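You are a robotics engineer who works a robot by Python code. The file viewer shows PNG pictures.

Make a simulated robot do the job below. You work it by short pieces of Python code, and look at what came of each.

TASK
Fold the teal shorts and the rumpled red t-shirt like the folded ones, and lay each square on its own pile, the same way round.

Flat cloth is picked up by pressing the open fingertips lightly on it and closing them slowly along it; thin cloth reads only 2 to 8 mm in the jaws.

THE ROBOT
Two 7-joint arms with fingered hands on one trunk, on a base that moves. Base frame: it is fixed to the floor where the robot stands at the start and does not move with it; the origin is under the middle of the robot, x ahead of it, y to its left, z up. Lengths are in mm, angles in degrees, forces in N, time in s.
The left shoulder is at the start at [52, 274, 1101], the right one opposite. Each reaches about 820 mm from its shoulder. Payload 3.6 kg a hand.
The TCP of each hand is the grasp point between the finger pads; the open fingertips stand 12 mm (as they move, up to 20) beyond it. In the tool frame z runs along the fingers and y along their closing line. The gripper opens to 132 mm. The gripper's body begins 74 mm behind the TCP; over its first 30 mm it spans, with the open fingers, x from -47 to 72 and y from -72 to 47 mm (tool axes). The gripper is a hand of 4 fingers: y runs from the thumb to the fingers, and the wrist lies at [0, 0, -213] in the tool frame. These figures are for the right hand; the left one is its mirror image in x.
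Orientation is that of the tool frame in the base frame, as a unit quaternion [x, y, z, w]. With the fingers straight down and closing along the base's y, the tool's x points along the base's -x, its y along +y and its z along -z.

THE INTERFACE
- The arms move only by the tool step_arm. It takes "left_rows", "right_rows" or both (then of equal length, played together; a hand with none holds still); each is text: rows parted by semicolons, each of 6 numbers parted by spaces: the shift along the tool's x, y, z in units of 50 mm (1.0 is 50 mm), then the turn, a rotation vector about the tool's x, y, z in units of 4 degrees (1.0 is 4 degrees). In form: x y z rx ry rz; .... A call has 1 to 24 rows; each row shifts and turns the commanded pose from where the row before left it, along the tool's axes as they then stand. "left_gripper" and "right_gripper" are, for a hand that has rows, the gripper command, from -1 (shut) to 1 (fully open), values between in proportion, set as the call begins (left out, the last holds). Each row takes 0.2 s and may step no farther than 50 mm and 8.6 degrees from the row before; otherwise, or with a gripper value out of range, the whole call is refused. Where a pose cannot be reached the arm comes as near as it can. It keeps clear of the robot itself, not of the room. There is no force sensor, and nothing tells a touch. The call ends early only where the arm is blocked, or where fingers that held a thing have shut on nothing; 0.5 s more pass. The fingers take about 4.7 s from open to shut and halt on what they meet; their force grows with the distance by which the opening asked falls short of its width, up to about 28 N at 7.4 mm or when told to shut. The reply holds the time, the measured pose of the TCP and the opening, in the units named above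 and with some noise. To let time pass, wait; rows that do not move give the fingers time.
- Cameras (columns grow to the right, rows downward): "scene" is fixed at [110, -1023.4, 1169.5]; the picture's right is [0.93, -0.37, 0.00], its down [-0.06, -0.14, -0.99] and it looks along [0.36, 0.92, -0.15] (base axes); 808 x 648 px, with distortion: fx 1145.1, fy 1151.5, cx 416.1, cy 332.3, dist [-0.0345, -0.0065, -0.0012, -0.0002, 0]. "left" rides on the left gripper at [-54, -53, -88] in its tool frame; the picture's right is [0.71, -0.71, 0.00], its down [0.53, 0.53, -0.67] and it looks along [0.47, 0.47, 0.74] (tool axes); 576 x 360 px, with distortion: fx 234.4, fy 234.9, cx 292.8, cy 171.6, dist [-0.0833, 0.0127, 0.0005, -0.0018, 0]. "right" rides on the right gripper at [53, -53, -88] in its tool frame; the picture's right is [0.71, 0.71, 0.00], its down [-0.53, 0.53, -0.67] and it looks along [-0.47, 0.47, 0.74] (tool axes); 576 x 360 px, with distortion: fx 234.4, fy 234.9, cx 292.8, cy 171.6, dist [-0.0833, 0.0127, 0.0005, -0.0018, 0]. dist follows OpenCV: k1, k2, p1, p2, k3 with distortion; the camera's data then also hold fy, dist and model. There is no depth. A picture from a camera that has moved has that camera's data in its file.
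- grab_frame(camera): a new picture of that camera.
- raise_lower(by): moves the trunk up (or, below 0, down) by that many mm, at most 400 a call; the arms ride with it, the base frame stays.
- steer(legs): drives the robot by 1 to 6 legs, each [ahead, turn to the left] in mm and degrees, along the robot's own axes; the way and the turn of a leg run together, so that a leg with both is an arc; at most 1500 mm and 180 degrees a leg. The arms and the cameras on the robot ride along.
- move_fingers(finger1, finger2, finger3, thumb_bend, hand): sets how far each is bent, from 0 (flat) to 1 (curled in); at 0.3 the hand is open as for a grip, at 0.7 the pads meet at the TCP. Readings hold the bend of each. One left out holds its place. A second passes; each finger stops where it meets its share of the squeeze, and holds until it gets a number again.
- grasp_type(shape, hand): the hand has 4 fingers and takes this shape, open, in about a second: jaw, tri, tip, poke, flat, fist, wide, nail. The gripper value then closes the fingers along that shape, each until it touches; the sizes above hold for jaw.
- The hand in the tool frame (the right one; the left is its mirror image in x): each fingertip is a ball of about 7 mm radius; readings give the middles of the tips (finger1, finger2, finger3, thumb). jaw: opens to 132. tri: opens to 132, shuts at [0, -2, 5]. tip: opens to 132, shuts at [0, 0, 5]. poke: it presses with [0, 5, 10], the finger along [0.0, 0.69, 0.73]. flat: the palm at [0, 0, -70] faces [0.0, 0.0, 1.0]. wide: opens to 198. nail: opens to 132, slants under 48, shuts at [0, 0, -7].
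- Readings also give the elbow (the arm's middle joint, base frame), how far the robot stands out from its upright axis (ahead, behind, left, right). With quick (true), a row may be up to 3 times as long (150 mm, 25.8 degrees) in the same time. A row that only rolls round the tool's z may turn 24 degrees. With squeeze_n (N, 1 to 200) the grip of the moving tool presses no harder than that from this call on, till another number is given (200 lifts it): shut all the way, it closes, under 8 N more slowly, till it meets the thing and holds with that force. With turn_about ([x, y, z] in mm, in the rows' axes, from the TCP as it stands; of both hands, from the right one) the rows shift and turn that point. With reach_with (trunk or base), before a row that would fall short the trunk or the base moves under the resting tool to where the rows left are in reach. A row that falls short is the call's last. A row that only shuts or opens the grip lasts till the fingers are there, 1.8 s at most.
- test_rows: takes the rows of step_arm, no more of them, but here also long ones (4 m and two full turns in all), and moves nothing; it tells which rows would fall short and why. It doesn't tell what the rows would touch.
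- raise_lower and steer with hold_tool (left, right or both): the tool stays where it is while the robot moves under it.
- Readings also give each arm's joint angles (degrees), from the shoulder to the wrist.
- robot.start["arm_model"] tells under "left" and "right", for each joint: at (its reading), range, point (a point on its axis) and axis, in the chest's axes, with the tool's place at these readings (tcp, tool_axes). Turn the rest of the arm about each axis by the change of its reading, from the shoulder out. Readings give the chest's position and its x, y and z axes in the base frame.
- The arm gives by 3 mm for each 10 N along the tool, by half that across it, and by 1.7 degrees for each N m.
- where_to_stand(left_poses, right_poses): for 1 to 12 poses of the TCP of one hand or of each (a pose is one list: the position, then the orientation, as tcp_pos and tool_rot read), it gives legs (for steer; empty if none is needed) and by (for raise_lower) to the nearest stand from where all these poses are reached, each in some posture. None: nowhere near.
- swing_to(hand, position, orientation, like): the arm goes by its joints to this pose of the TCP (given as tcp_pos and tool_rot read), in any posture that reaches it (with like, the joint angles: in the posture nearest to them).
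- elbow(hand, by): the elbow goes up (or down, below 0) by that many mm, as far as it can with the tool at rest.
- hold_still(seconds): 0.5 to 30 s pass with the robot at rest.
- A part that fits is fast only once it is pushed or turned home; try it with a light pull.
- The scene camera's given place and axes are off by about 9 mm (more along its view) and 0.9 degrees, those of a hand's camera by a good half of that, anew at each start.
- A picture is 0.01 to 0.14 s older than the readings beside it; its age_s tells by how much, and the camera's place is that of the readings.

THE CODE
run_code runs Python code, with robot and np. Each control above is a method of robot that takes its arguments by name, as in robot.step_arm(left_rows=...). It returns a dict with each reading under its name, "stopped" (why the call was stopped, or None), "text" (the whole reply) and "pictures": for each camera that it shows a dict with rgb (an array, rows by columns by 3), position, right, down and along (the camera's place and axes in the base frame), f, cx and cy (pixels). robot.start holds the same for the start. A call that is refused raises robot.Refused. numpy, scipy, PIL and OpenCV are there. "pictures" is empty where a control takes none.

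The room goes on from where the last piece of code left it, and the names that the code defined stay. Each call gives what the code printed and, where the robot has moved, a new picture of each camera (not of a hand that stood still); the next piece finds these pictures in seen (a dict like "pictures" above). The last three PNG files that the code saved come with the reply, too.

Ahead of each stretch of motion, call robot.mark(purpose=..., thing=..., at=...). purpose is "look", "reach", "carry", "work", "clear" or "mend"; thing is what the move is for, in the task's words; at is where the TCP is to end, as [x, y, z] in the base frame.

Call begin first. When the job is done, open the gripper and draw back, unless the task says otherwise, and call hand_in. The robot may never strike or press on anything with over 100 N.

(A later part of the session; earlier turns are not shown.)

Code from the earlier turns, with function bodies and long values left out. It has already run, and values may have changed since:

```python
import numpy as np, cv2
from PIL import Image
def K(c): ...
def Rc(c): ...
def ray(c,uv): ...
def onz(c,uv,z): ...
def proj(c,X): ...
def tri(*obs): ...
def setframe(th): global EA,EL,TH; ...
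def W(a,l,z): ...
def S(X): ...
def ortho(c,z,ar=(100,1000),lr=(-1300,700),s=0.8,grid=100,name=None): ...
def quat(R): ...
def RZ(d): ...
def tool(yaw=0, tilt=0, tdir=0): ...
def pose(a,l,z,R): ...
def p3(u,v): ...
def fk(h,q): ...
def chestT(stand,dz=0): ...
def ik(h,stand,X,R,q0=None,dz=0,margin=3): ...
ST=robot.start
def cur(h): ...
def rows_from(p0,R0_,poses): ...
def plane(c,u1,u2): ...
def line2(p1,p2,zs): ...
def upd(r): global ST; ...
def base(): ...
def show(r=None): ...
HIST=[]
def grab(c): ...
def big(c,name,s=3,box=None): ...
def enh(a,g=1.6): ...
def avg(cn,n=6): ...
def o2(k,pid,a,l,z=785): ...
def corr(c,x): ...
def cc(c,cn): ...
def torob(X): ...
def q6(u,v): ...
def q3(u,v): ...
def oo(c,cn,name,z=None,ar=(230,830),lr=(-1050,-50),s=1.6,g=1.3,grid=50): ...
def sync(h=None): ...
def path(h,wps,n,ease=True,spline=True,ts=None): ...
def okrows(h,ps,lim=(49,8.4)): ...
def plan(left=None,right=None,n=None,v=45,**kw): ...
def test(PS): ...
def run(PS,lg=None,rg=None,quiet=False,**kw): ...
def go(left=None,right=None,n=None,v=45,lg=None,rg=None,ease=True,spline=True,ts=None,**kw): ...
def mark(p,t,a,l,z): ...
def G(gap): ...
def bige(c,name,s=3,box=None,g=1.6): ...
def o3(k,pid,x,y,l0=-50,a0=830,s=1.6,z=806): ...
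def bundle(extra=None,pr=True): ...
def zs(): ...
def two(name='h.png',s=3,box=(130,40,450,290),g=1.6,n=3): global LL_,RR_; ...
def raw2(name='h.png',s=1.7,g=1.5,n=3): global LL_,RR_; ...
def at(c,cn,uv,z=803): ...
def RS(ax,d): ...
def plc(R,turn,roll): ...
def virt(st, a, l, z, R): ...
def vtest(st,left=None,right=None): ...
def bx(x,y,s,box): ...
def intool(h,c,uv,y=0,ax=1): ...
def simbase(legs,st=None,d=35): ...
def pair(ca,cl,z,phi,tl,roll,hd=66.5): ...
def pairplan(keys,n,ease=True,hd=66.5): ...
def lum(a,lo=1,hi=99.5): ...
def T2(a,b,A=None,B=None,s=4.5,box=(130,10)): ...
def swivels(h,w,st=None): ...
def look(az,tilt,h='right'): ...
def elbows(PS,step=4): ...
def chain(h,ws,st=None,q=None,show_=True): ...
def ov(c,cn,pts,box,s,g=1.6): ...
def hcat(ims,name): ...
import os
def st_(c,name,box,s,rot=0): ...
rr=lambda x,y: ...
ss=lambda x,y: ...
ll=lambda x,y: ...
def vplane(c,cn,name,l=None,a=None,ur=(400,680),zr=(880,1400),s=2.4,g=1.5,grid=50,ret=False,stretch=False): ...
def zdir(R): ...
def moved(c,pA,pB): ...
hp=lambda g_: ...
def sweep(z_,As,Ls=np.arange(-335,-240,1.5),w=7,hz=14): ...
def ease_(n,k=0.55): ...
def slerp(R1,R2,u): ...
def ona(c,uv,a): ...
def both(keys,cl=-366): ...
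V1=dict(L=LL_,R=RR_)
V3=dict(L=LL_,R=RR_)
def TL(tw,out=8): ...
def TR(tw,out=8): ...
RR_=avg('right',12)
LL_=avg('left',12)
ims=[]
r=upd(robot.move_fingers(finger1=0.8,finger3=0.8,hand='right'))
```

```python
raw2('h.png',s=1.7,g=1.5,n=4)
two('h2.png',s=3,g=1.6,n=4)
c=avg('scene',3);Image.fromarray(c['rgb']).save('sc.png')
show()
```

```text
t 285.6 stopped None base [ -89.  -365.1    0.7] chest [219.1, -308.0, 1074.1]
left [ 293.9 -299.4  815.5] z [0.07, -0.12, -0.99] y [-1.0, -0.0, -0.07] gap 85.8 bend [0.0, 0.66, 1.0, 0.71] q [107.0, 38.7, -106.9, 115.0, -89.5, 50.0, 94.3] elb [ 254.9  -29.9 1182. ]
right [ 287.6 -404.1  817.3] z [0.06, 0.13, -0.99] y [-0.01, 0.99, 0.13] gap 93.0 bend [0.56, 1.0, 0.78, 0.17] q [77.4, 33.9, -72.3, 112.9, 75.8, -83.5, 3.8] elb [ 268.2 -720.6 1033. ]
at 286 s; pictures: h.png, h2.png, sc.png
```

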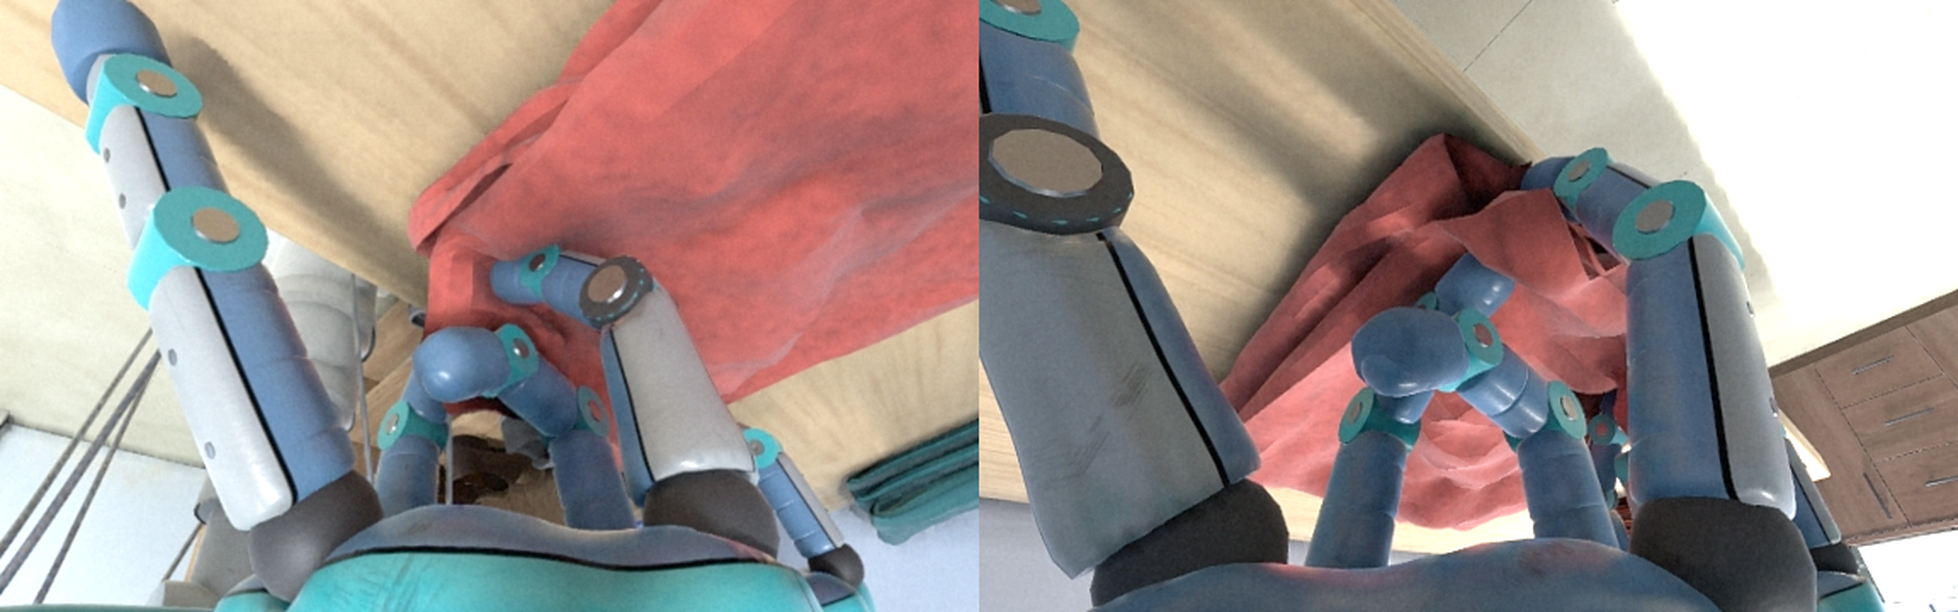

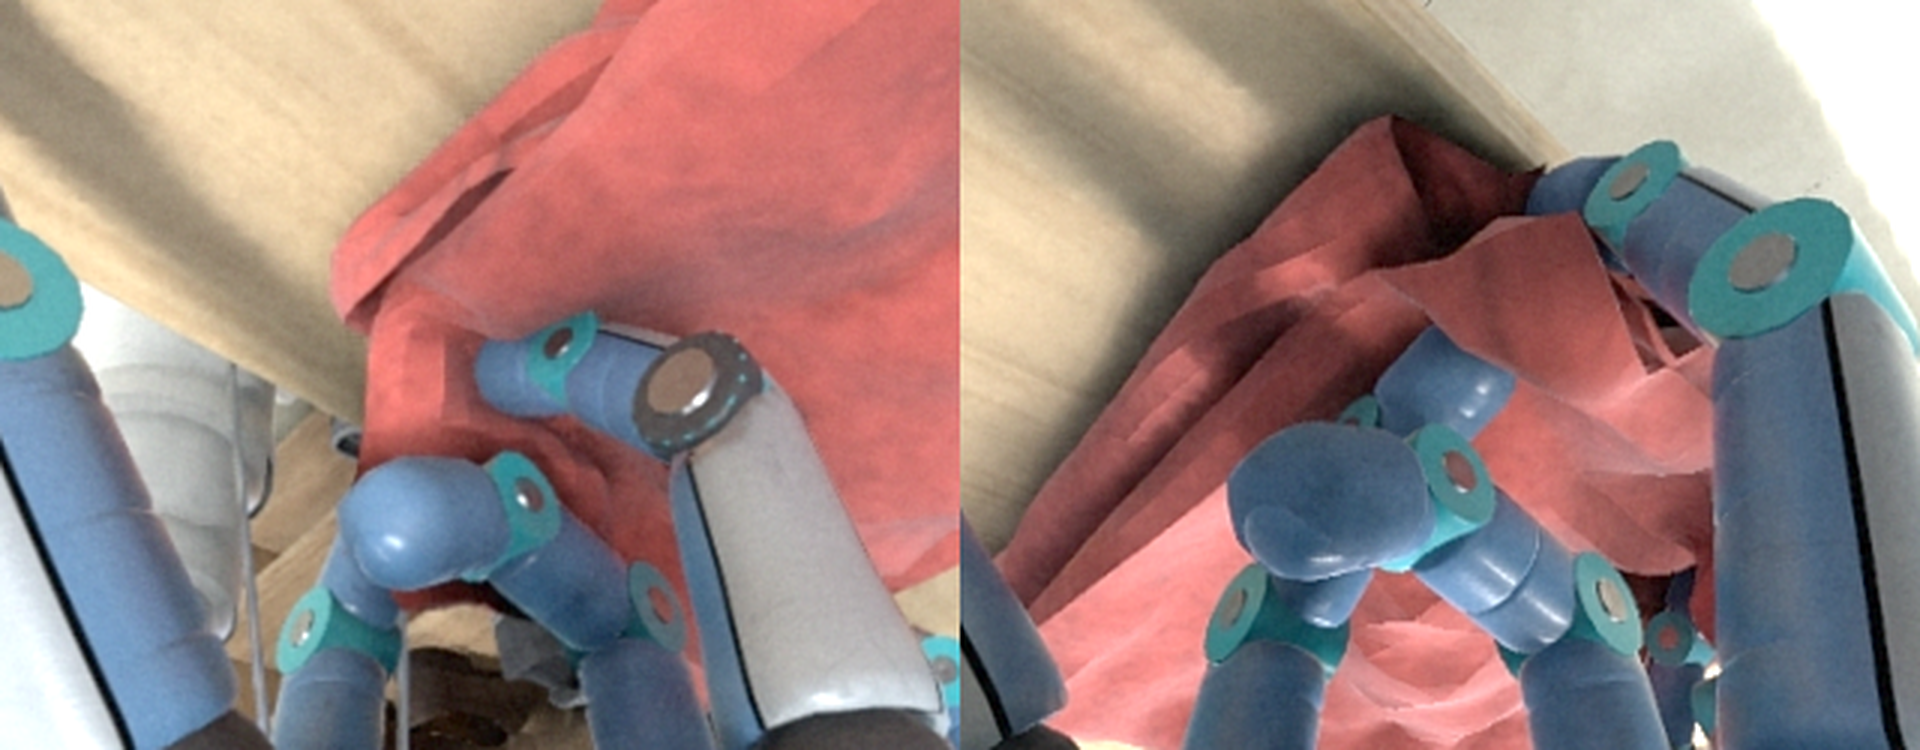

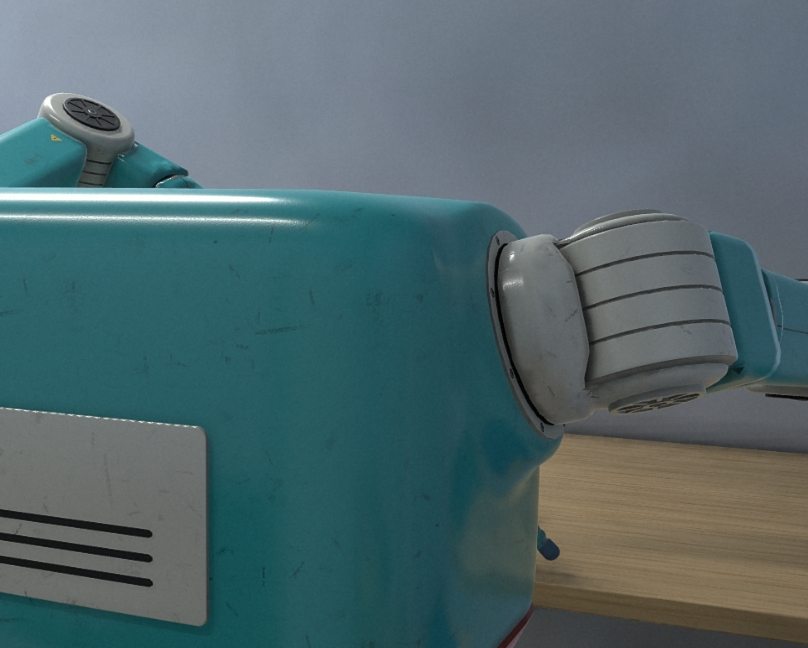

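```python
mark('mend','red t-shirt',291,-405,815.5)
r=upd(robot.move_fingers(finger3=0.65,finger1=0.66,hand='right'))
print(r['right_fingertips'],S(r['right_tcp_pos']))
go(right=[(290,-405,815.5,TR(4,7))],n=1)
two('h2.png',s=3,g=1.6,n=3)
```

```text
[[27.3, -0.1, 7.8], [-0.2, -18.4, -39.2], [-9.8, -0.2, 2.8], [0.2, -102.2, -14.7]] [ 286.5 -404.3  817.6]
t 287.8 stopped None base [ -89.  -365.1    0.7] chest [219.2, -307.8, 1074.0]
left [ 293.9 -299.4  815.5] z [0.07, -0.12, -0.99] y [-1.0, -0.0, -0.07] gap 85.8 bend [0.0, 0.66, 1.0, 0.71] q [107.0, 38.7, -106.9, 115.0, -89.4, 50.0, 94.3] elb [ 254.9  -29.9 1182. ]
right [ 286.6 -404.5  818.1] z [0.06, 0.12, -0.99] y [-0.01, 0.99, 0.12] gap 93.0 bend [0.57, 1.0, 0.68, 0.17] q [77.5, 33.9, -72.3, 113.1, 75.8, -83.6, 4.1] elb [ 268.1 -720.9 1033. ]
right cmd [ 290.  -405.   815.5] tips [[27.2, 0.3, 9.4], [-0.2, -18.4, -39.2], [-11.0, -0.5, 3.6], [0.2, -102.2, -14.7]]
at 288 s; pictures: scene, h2.png
```

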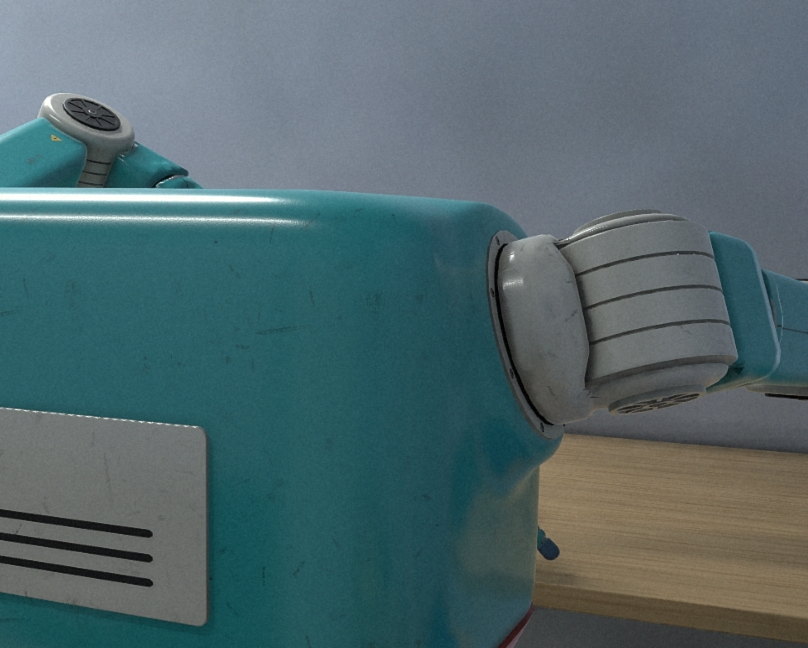

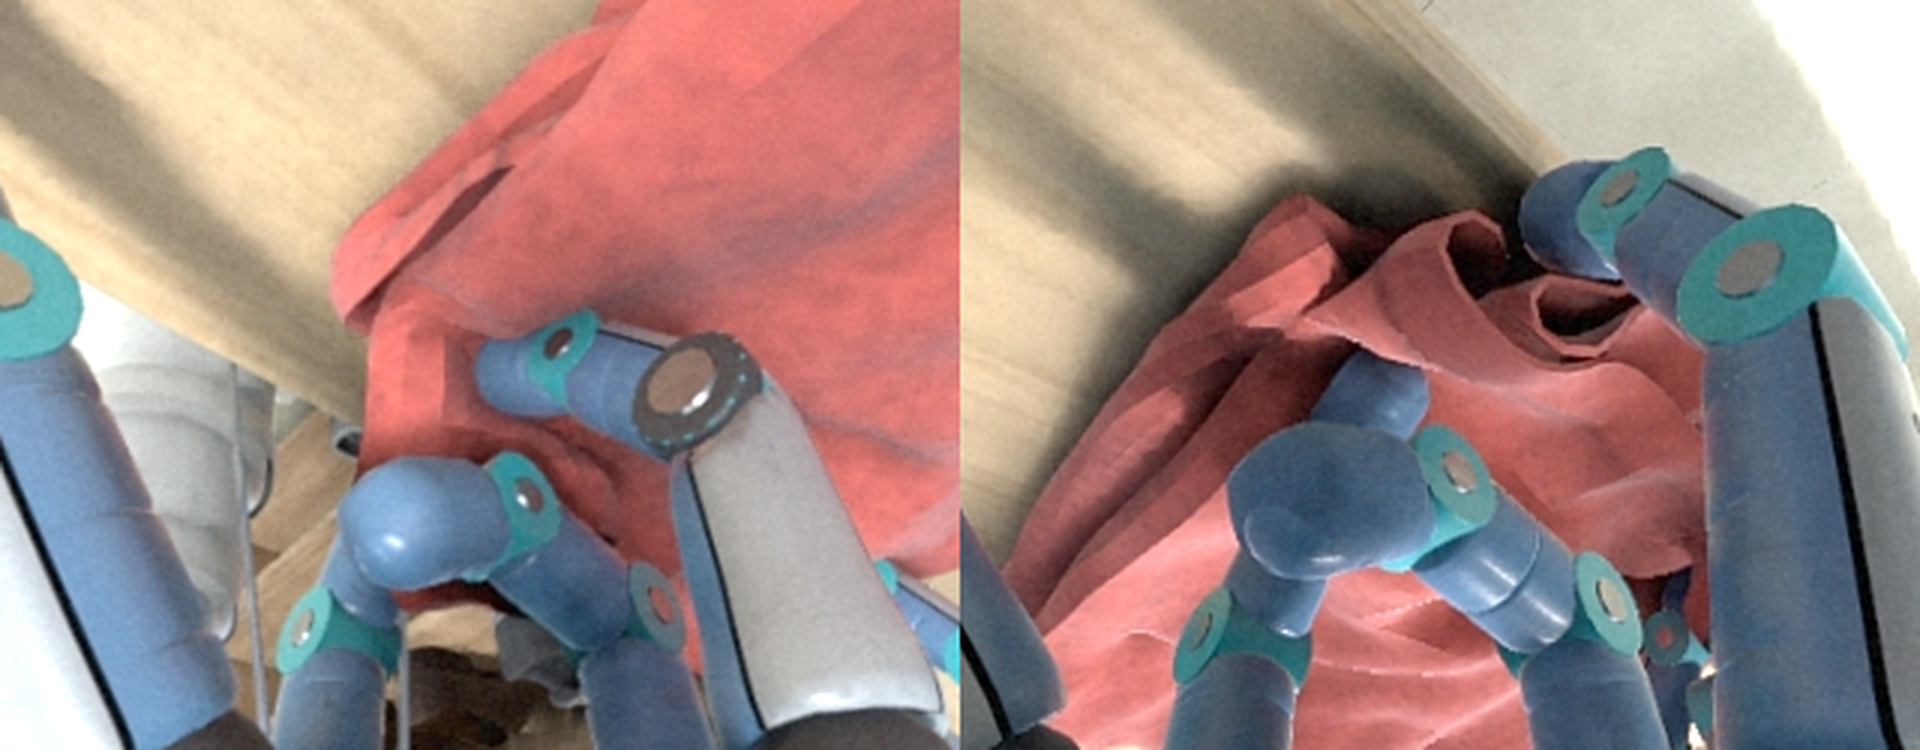

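```python
r=upd(robot.move_fingers(finger1=0.8,finger3=0.69,hand='right'))
print(r['right_fingertips'],r['right_bend'],S(r['right_tcp_pos']))
two('h2.png',s=3,g=1.6,n=3)
```

```text
[[27.1, 0.2, 10.1], [-0.2, -18.4, -39.2], [-8.3, -0.1, 4.6], [0.2, -102.2, -14.7]] [0.56, 1.0, 0.7, 0.17] [ 287.2 -404.6  819. ]
at 289 s; pictures: scene, h2.png
```

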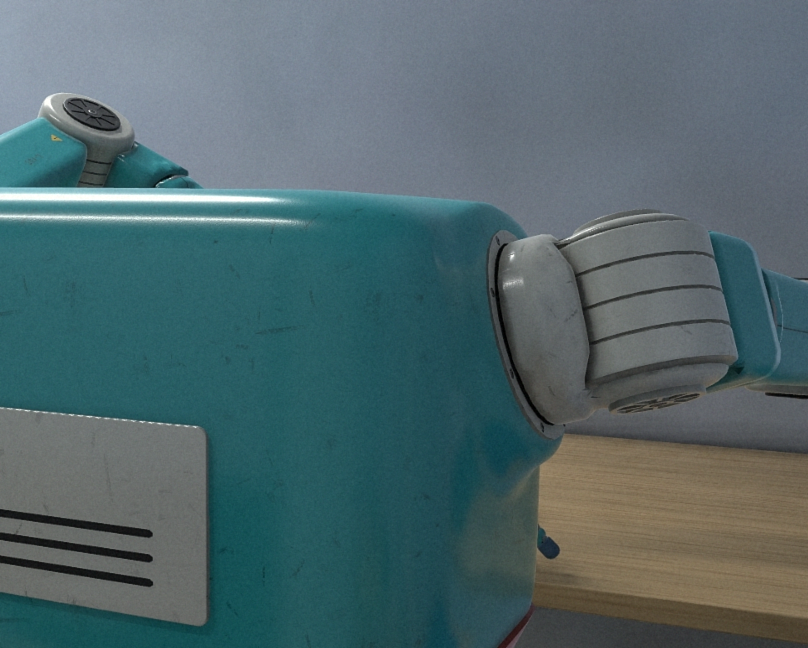

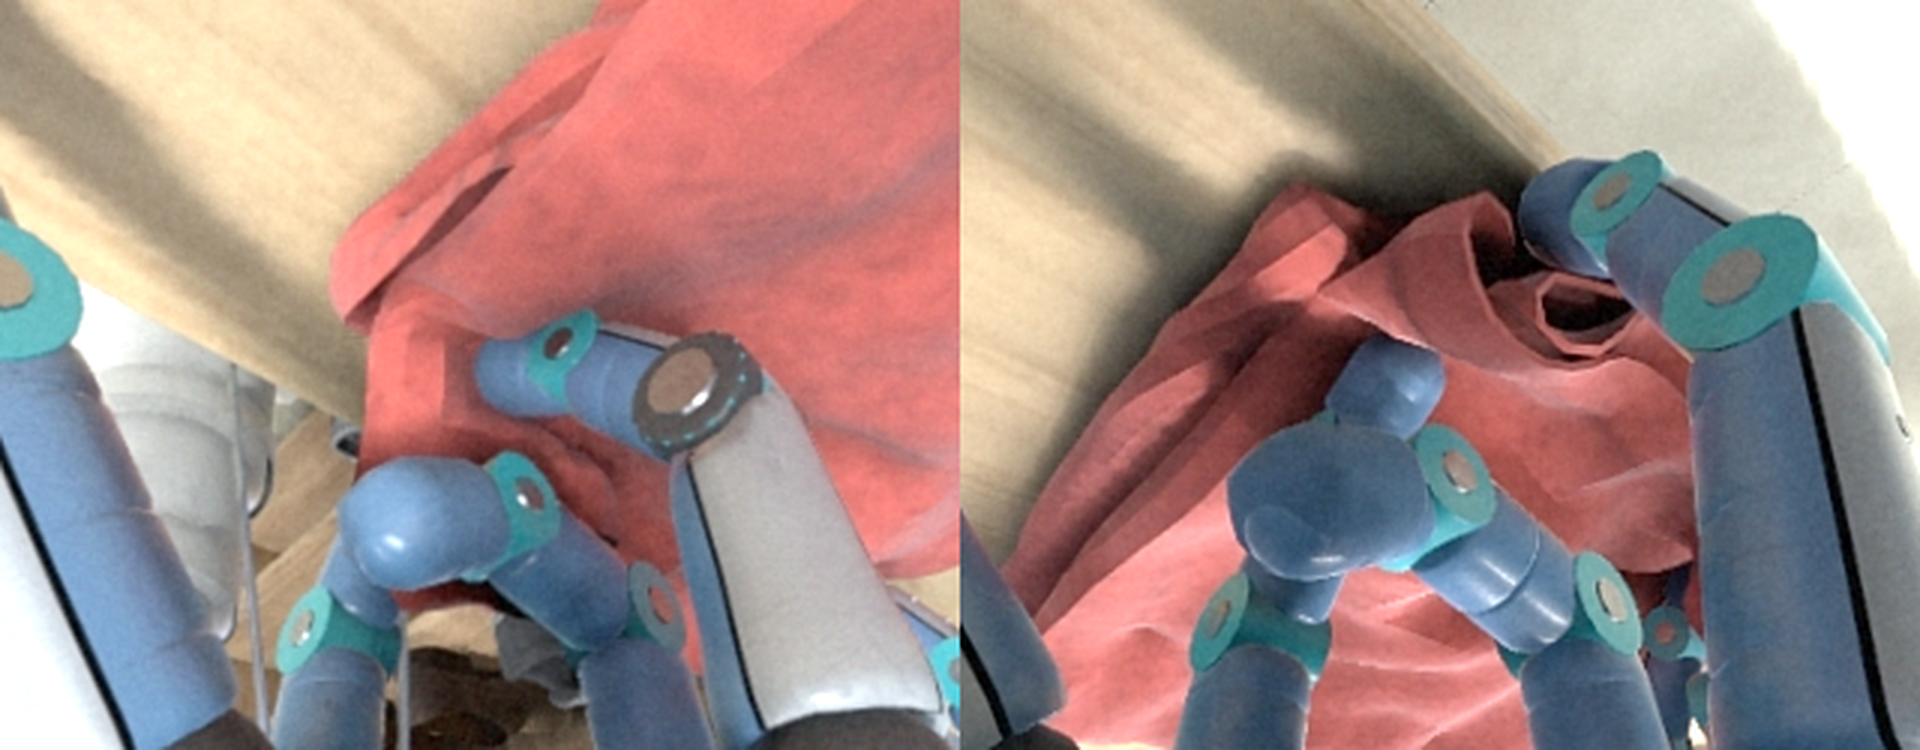

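```python
mark('mend','red t-shirt',289,-405,819)
go(right=[(289,-405,819,TR(4,7))],n=2)
two('h2.png',s=3,g=1.6,n=3)
```

```text
t 290.4 stopped None base [ -89.  -365.1    0.7] chest [219.6, -307.5, 1074.0]
left [ 294.1 -299.4  815.6] z [0.07, -0.12, -0.99] y [-1.0, -0.0, -0.07] gap 85.8 bend [0.0, 0.66, 1.0, 0.71] q [107.0, 38.7, -106.9, 115.1, -89.3, 50.0, 94.3] elb [ 254.9  -29.9 1182. ]
right [ 286.5 -404.7  819.6] z [0.06, 0.12, -0.99] y [-0.01, 0.99, 0.12] gap 93.1 bend [0.56, 1.0, 0.69, 0.17] q [77.7, 34.0, -72.2, 113.5, 75.6, -83.9, 4.5] elb [ 269.  -719.9 1034.3]
right cmd [ 289. -405.  819.] tips [[26.3, 0.0, 9.4], [-0.2, -18.4, -39.2], [-8.3, -0.1, 4.6], [0.2, -102.2, -14.7]]
at 290 s; pictures: scene, h2.png
```

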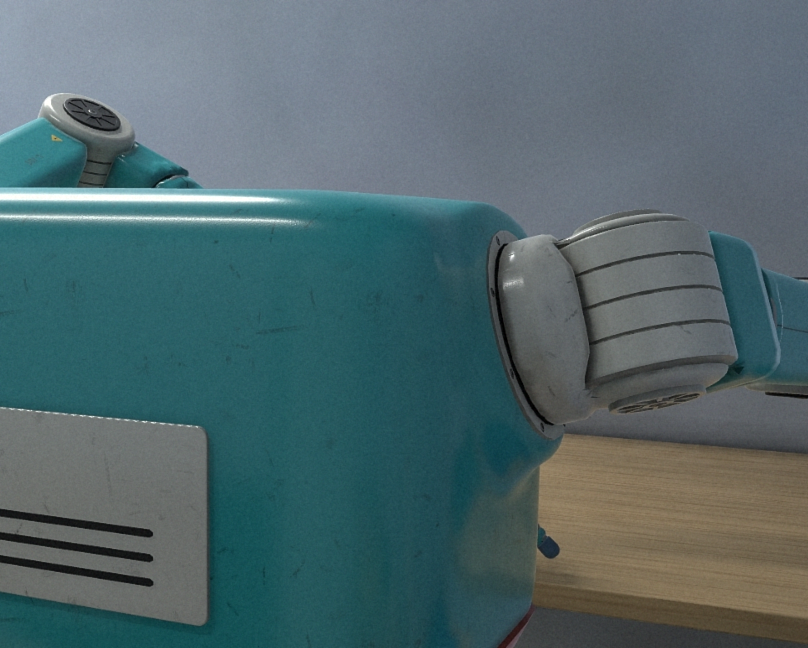

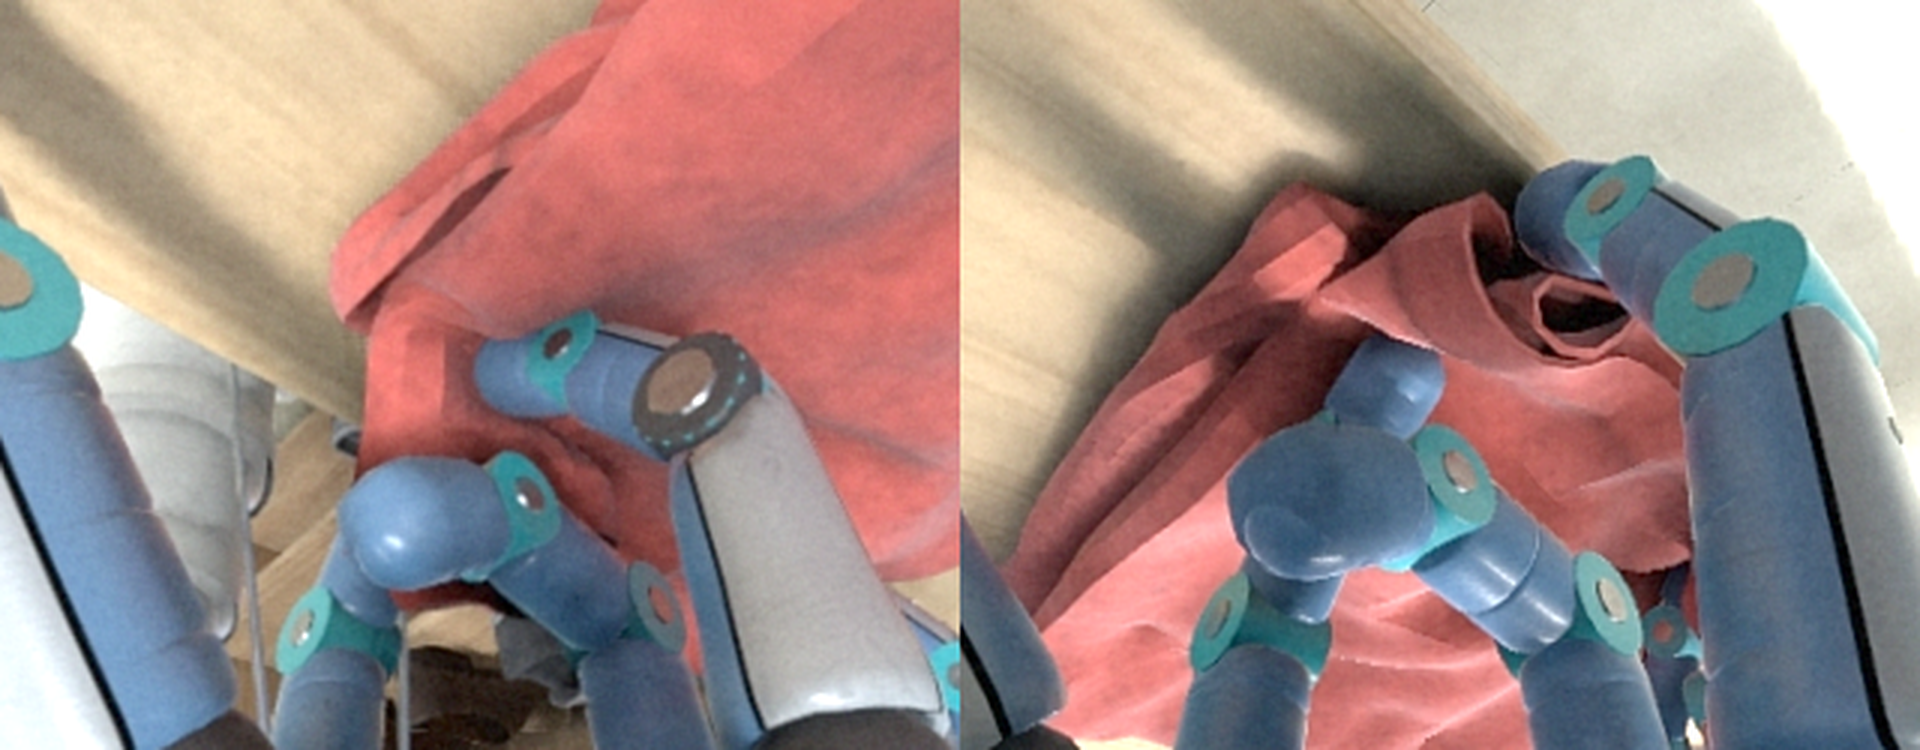

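```python
mark('mend','red t-shirt',289,-405,821.5)
go(right=[(289,-405,821.5,TR(4,7))],n=2)
two('h2.png',s=3,g=1.6,n=3)
```

```text
t 291.0 stopped None base [ -89.  -365.1    0.7] chest [219.6, -307.4, 1074.0]
left [ 294.1 -299.4  815.5] z [0.07, -0.12, -0.99] y [-1.0, -0.0, -0.07] gap 85.8 bend [0.0, 0.66, 1.0, 0.71] q [107.0, 38.7, -106.9, 115.1, -89.3, 50.0, 94.2] elb [ 254.9  -29.9 1182. ]
right [ 286.7 -404.8  820.5] z [0.06, 0.12, -0.99] y [-0.01, 0.99, 0.12] gap 93.2 bend [0.56, 1.0, 0.69, 0.17] q [77.8, 34.0, -72.2, 113.5, 75.8, -84.0, 4.5] elb [ 268.9 -720.  1035. ]
right cmd [ 289.  -405.   821.5] tips [[26.4, -0.4, 10.9], [-0.2, -18.4, -39.2], [-8.3, -0.1, 4.6], [0.2, -102.2, -14.7]]
at 291 s; pictures: scene, h2.png
```

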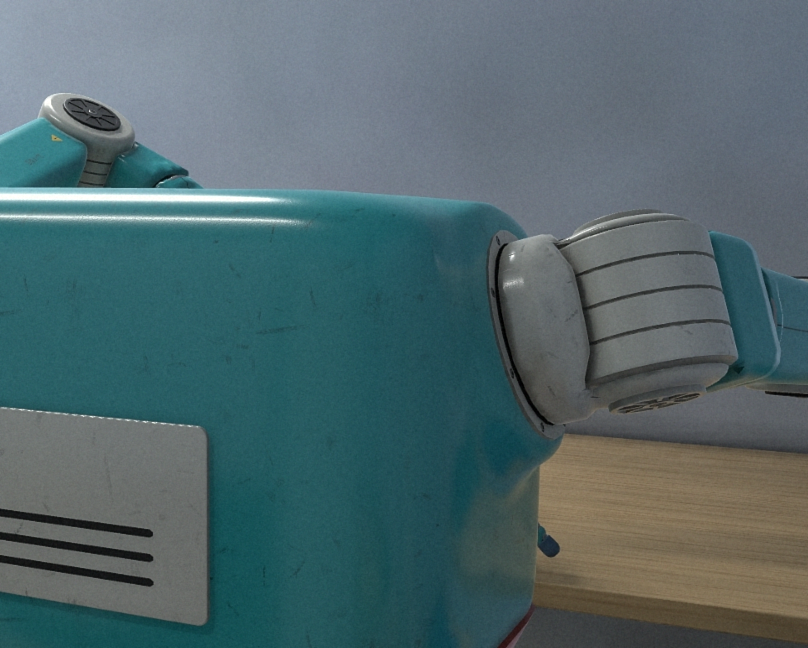

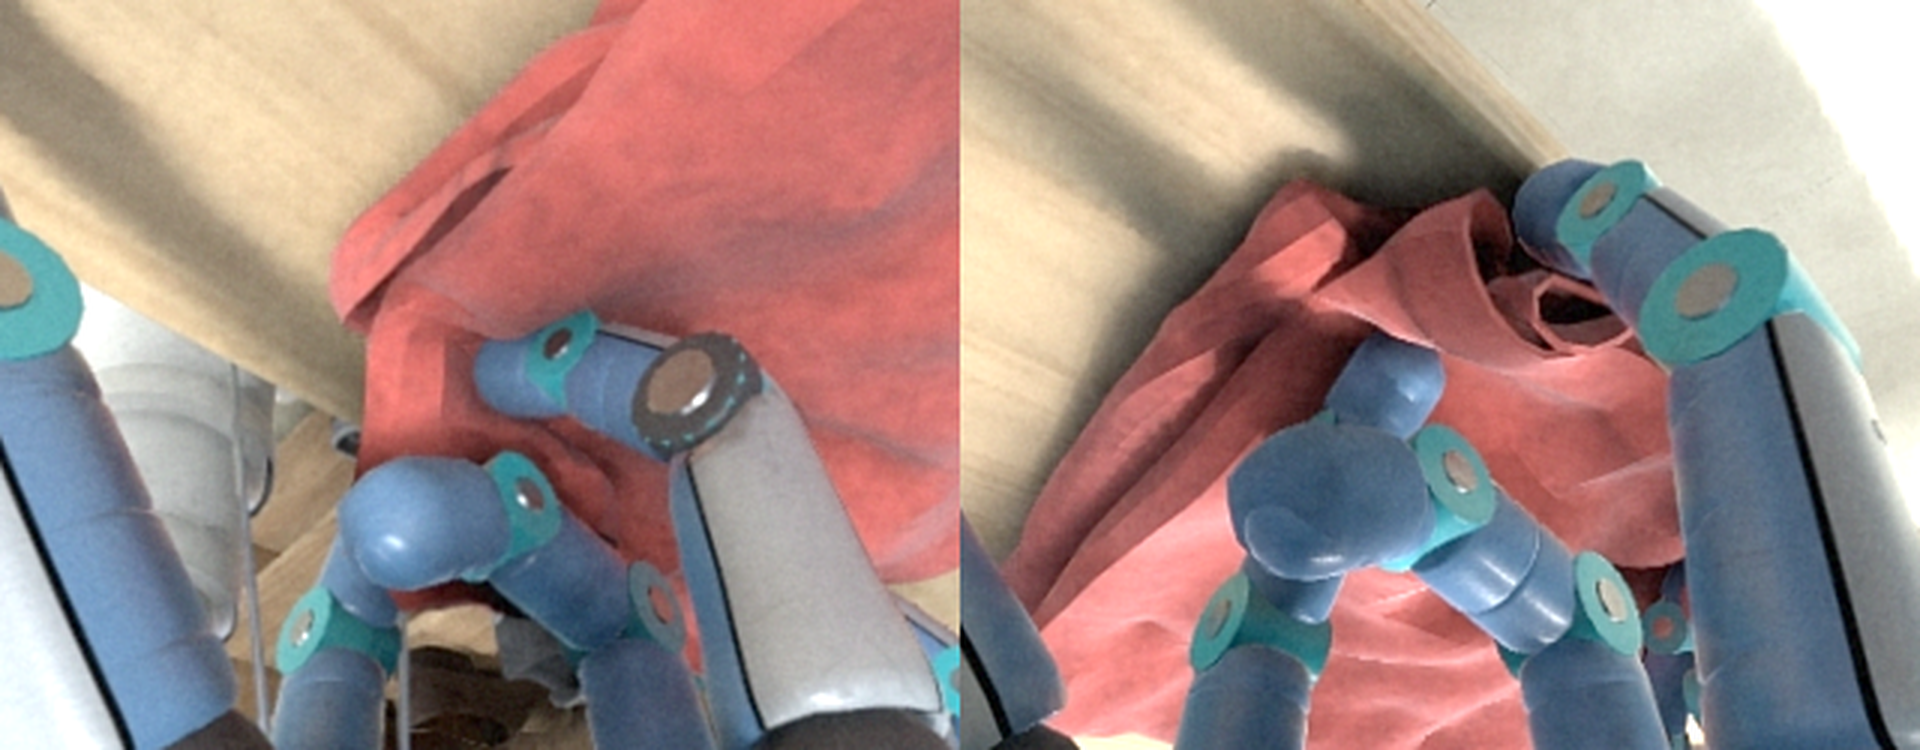

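```python
r=upd(robot.move_fingers(finger1=0.54,hand='right'))
print(r['right_fingertips'],r['right_bend'],S(r['right_tcp_pos']))
two('h1.png',s=3,g=1.6,n=2)
r=upd(robot.move_fingers(finger1=0.61,hand='right'))
print(r['right_fingertips'],r['right_bend'],S(r['right_tcp_pos']))
two('h2.png',s=3,g=1.6,n=3)
```

```text
[[33.2, -0.4, 6.1], [-0.2, -18.4, -39.2], [-6.8, -0.1, 5.3], [0.2, -102.2, -14.7]] [0.53, 1.0, 0.7, 0.17] [ 289.3 -405.1  821. ]
[[22.7, -0.4, 5.8], [-0.2, -18.4, -39.2], [-6.8, -0.1, 5.3], [0.2, -102.2, -14.7]] [0.6, 1.0, 0.7, 0.17] [ 289.3 -405.1  821. ]
at 294 s; pictures: scene, h1.png, h2.png
```

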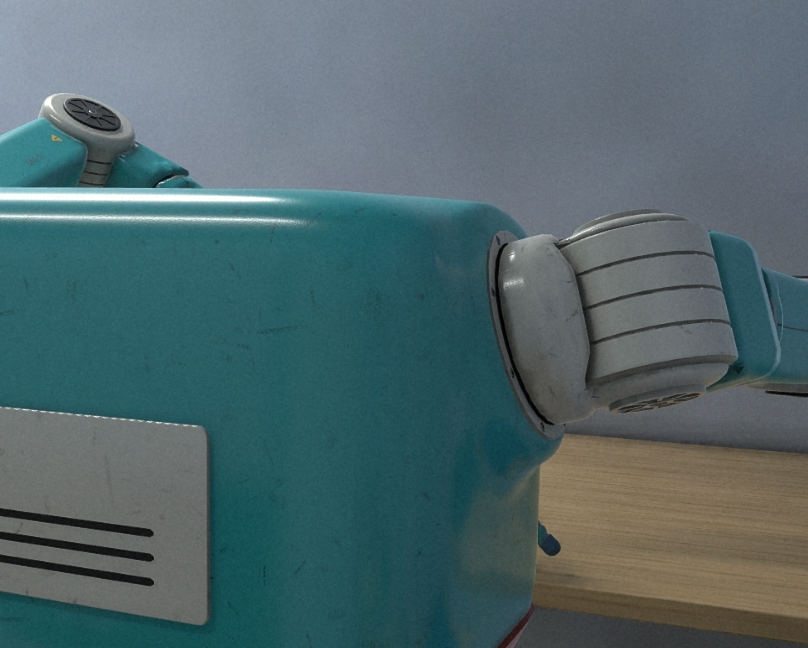

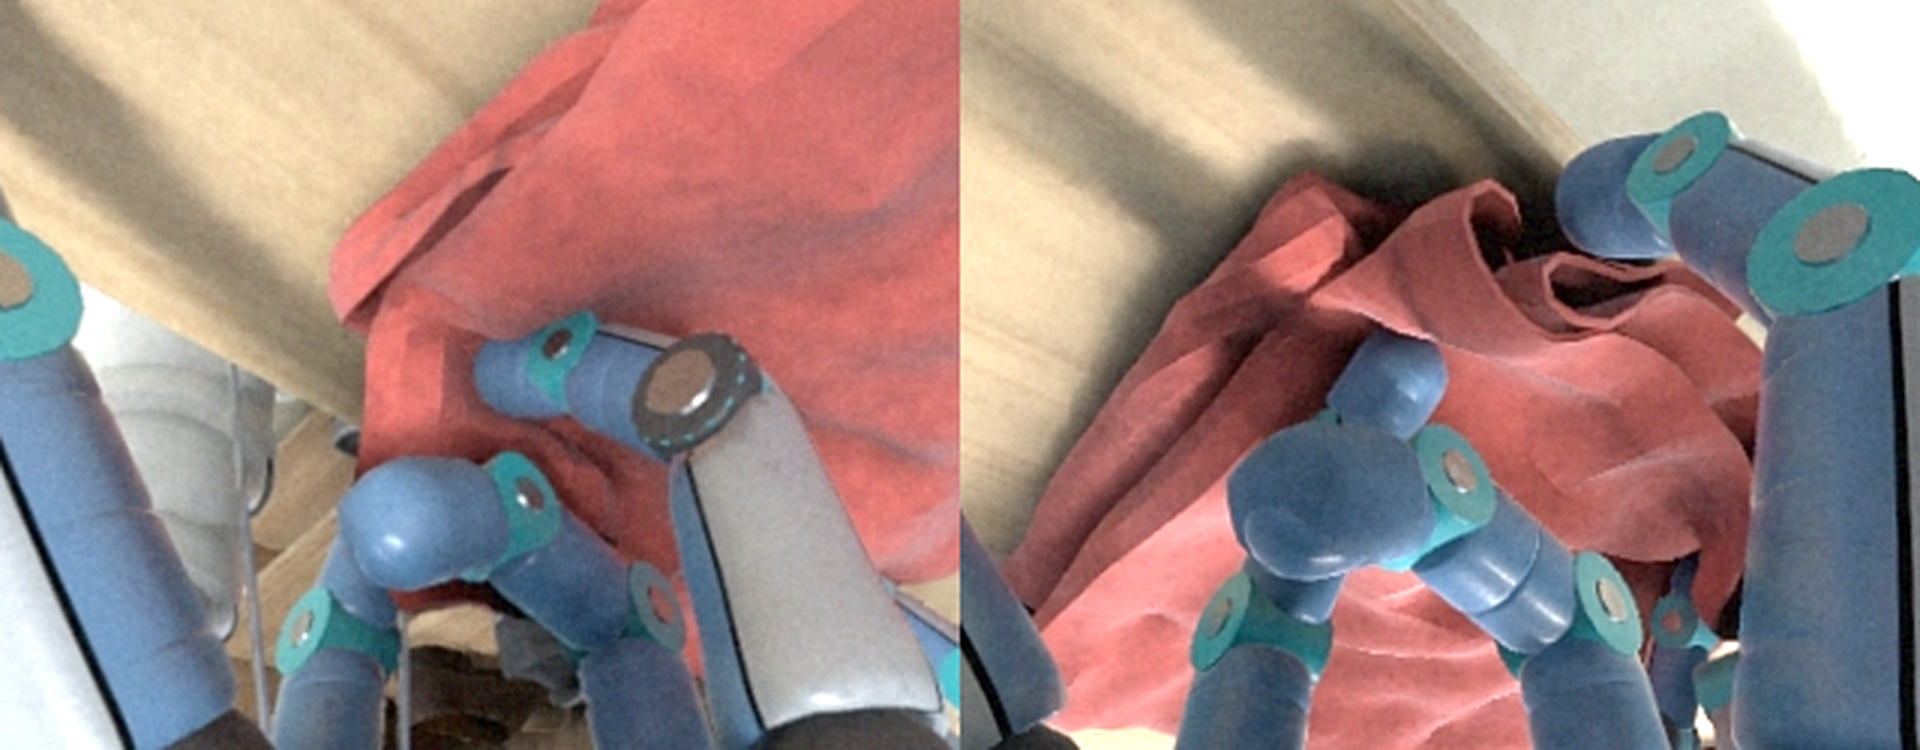

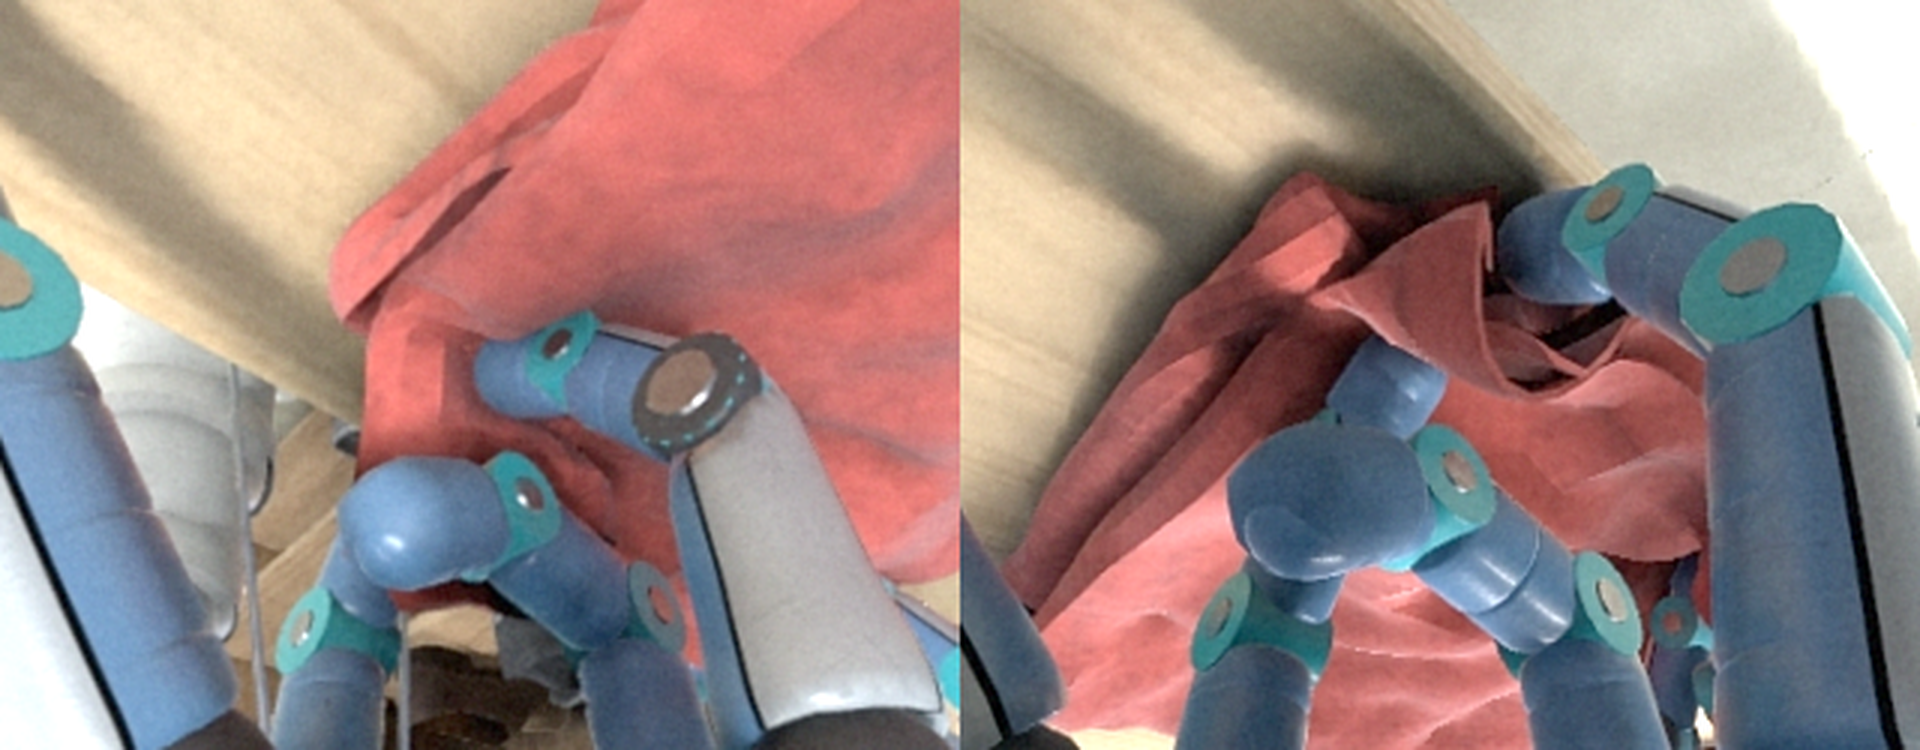

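```python
c=avg('right',8)
def zp(u,v): return (130+(u-960)/3,40+v/3)
for nm,(u,v) in dict(c1=(1310,175),c2=(1495,188),c3=(1485,202)).items():
    print(nm,[np.round(at(c,'right',*zp(u,v),z),0) if False else None for z in (804,)])
im=enh(c['rgb'],2.2)[70:190,230:400];Image.fromarray(im).resize((170*9,120*9),Image.BICUBIC).save('h2.png')
```

```text
c1 [None]
c2 [None]
c3 [None]
at 294 s; pictures: h2.png
```

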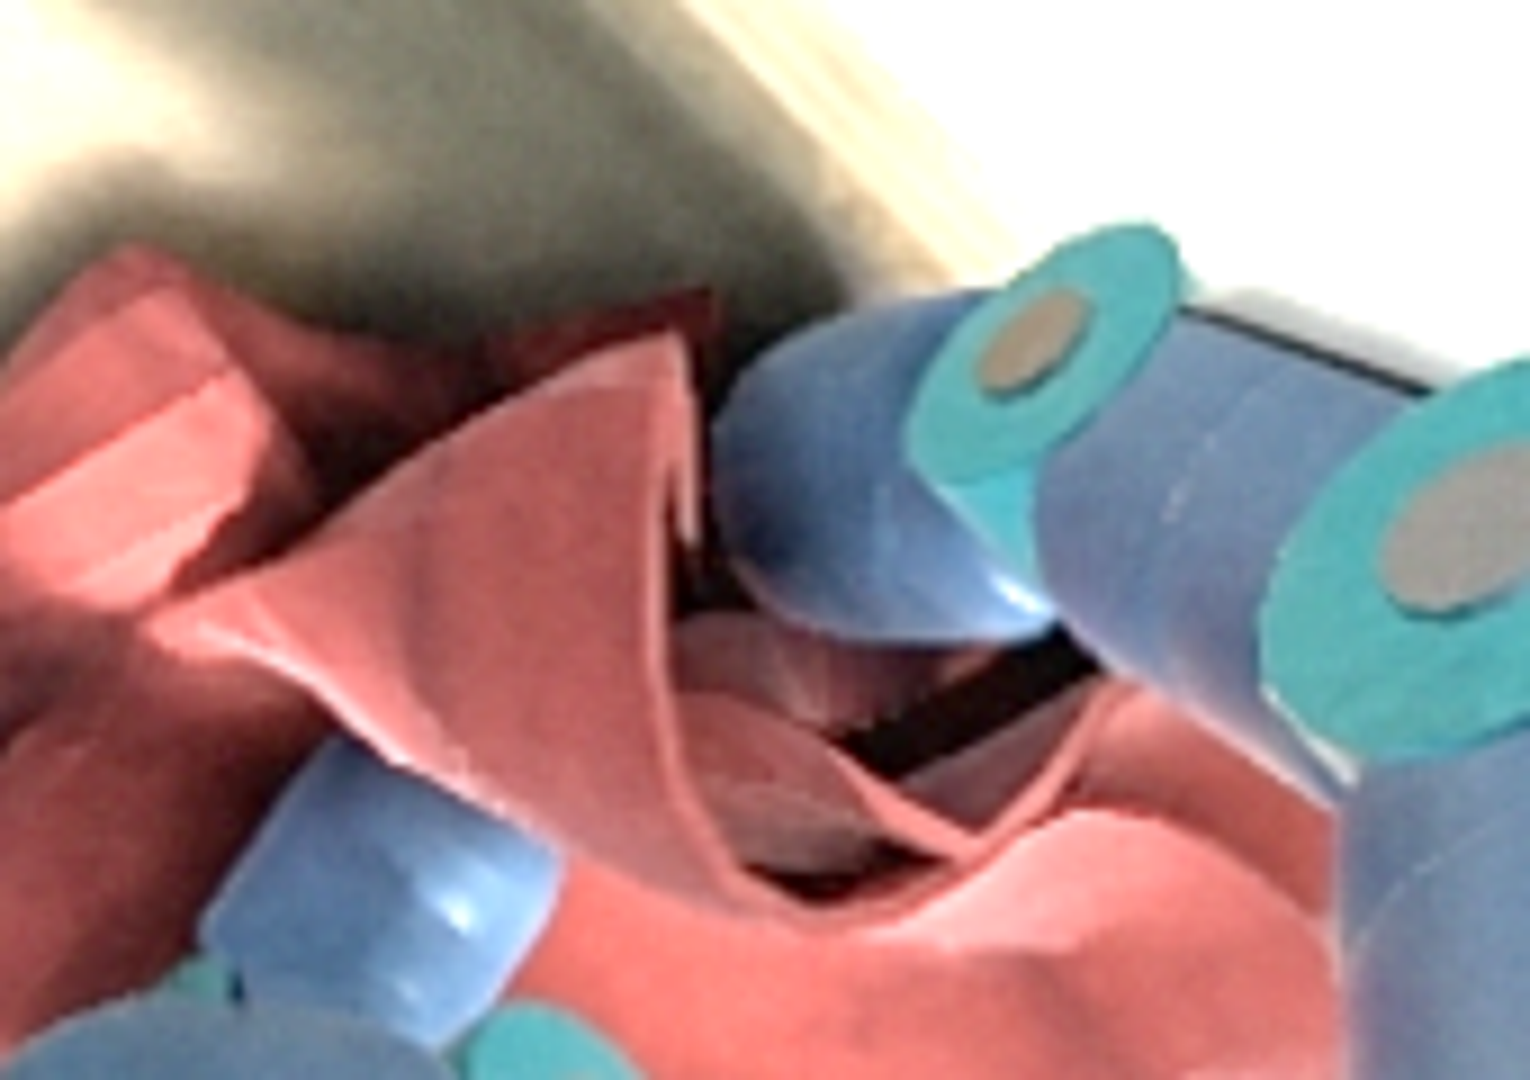

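```python
for nm,uv in dict(collar=(309.1,102),shoulder=(245.6,97.2),mid=(280,108),edge1=(230+590/9,70),edge2=(230+850/9,70+290/9),edgeb1=(230+690/9,70),edgeb2=(230+1020/9,70+270/9)).items():
    print(nm,[at(c,'right',uv,z).round().tolist() for z in (801,805,810,815)])
P_,R_=cur('right')
for t in ST['right_fingertips']: print(S(P_+R_@np.array(t)))
P_,R_=cur('left')
for t in ST['left_fingertips']: print(S(P_+R_@np.array(t)))
```

```text
collar [[271.0, -413.0, 801.0], [270.0, -416.0, 805.0], [268.0, -418.0, 810.0], [266.0, -421.0, 815.0]]
shoulder [[289.0, -435.0, 801.0], [287.0, -437.0, 805.0], [284.0, -438.0, 810.0], [281.0, -440.0, 815.0]]
mid [[283.0, -421.0, 801.0], [281.0, -423.0, 805.0], [278.0, -425.0, 810.0], [276.0, -427.0, 815.0]]
edge1 [[265.0, -429.0, 801.0], [264.0, -430.0, 805.0], [262.0, -432.0, 810.0], [261.0, -434.0, 815.0]]
edge2 [[266.0, -408.0, 801.0], [265.0, -411.0, 805.0], [263.0, -414.0, 810.0], [262.0, -417.0, 815.0]]
edgeb1 [[262.0, -425.0, 801.0], [261.0, -427.0, 805.0], [259.0, -429.0, 810.0], [258.0, -431.0, 815.0]]
edgeb2 [[259.0, -403.0, 801.0], [258.0, -406.0, 805.0], [257.0, -409.0, 810.0], [256.0, -412.0, 815.0]]
[ 267.  -404.8  813.7]
[ 287.  -428.1  857.6]
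[ 296.4 -404.6  816.2]
[ 288.9 -508.3  823.2]
[ 294.9 -198.3  816.2]
[ 282.5 -300.2  809.8]
[ 291.1 -277.4  852.2]
[ 297.6 -299.7  813.9]
at 294 s; pictures: none, as the robot has not moved
```

```python
mark('mend','red t-shirt',300,-411,814)
go(right=[(292,-409,836,TR(4,7))],n=2,quiet=True)
r=upd(robot.move_fingers(finger1=0.575,finger3=0.575,hand='right'))
print(r['right_fingertips'],r['right_bend'],S(r['right_tcp_pos']))
two('h1.png',s=3,g=1.6,n=3)
```

```text
[[27.9, -0.3, 5.9], [-0.2, -18.4, -39.2], [-25.2, -0.1, 4.7], [0.2, -102.2, -14.7]] [0.57, 1.0, 0.59, 0.17] [ 292.  -409.3  835.7]
at 295 s; pictures: scene, right, h1.png
```

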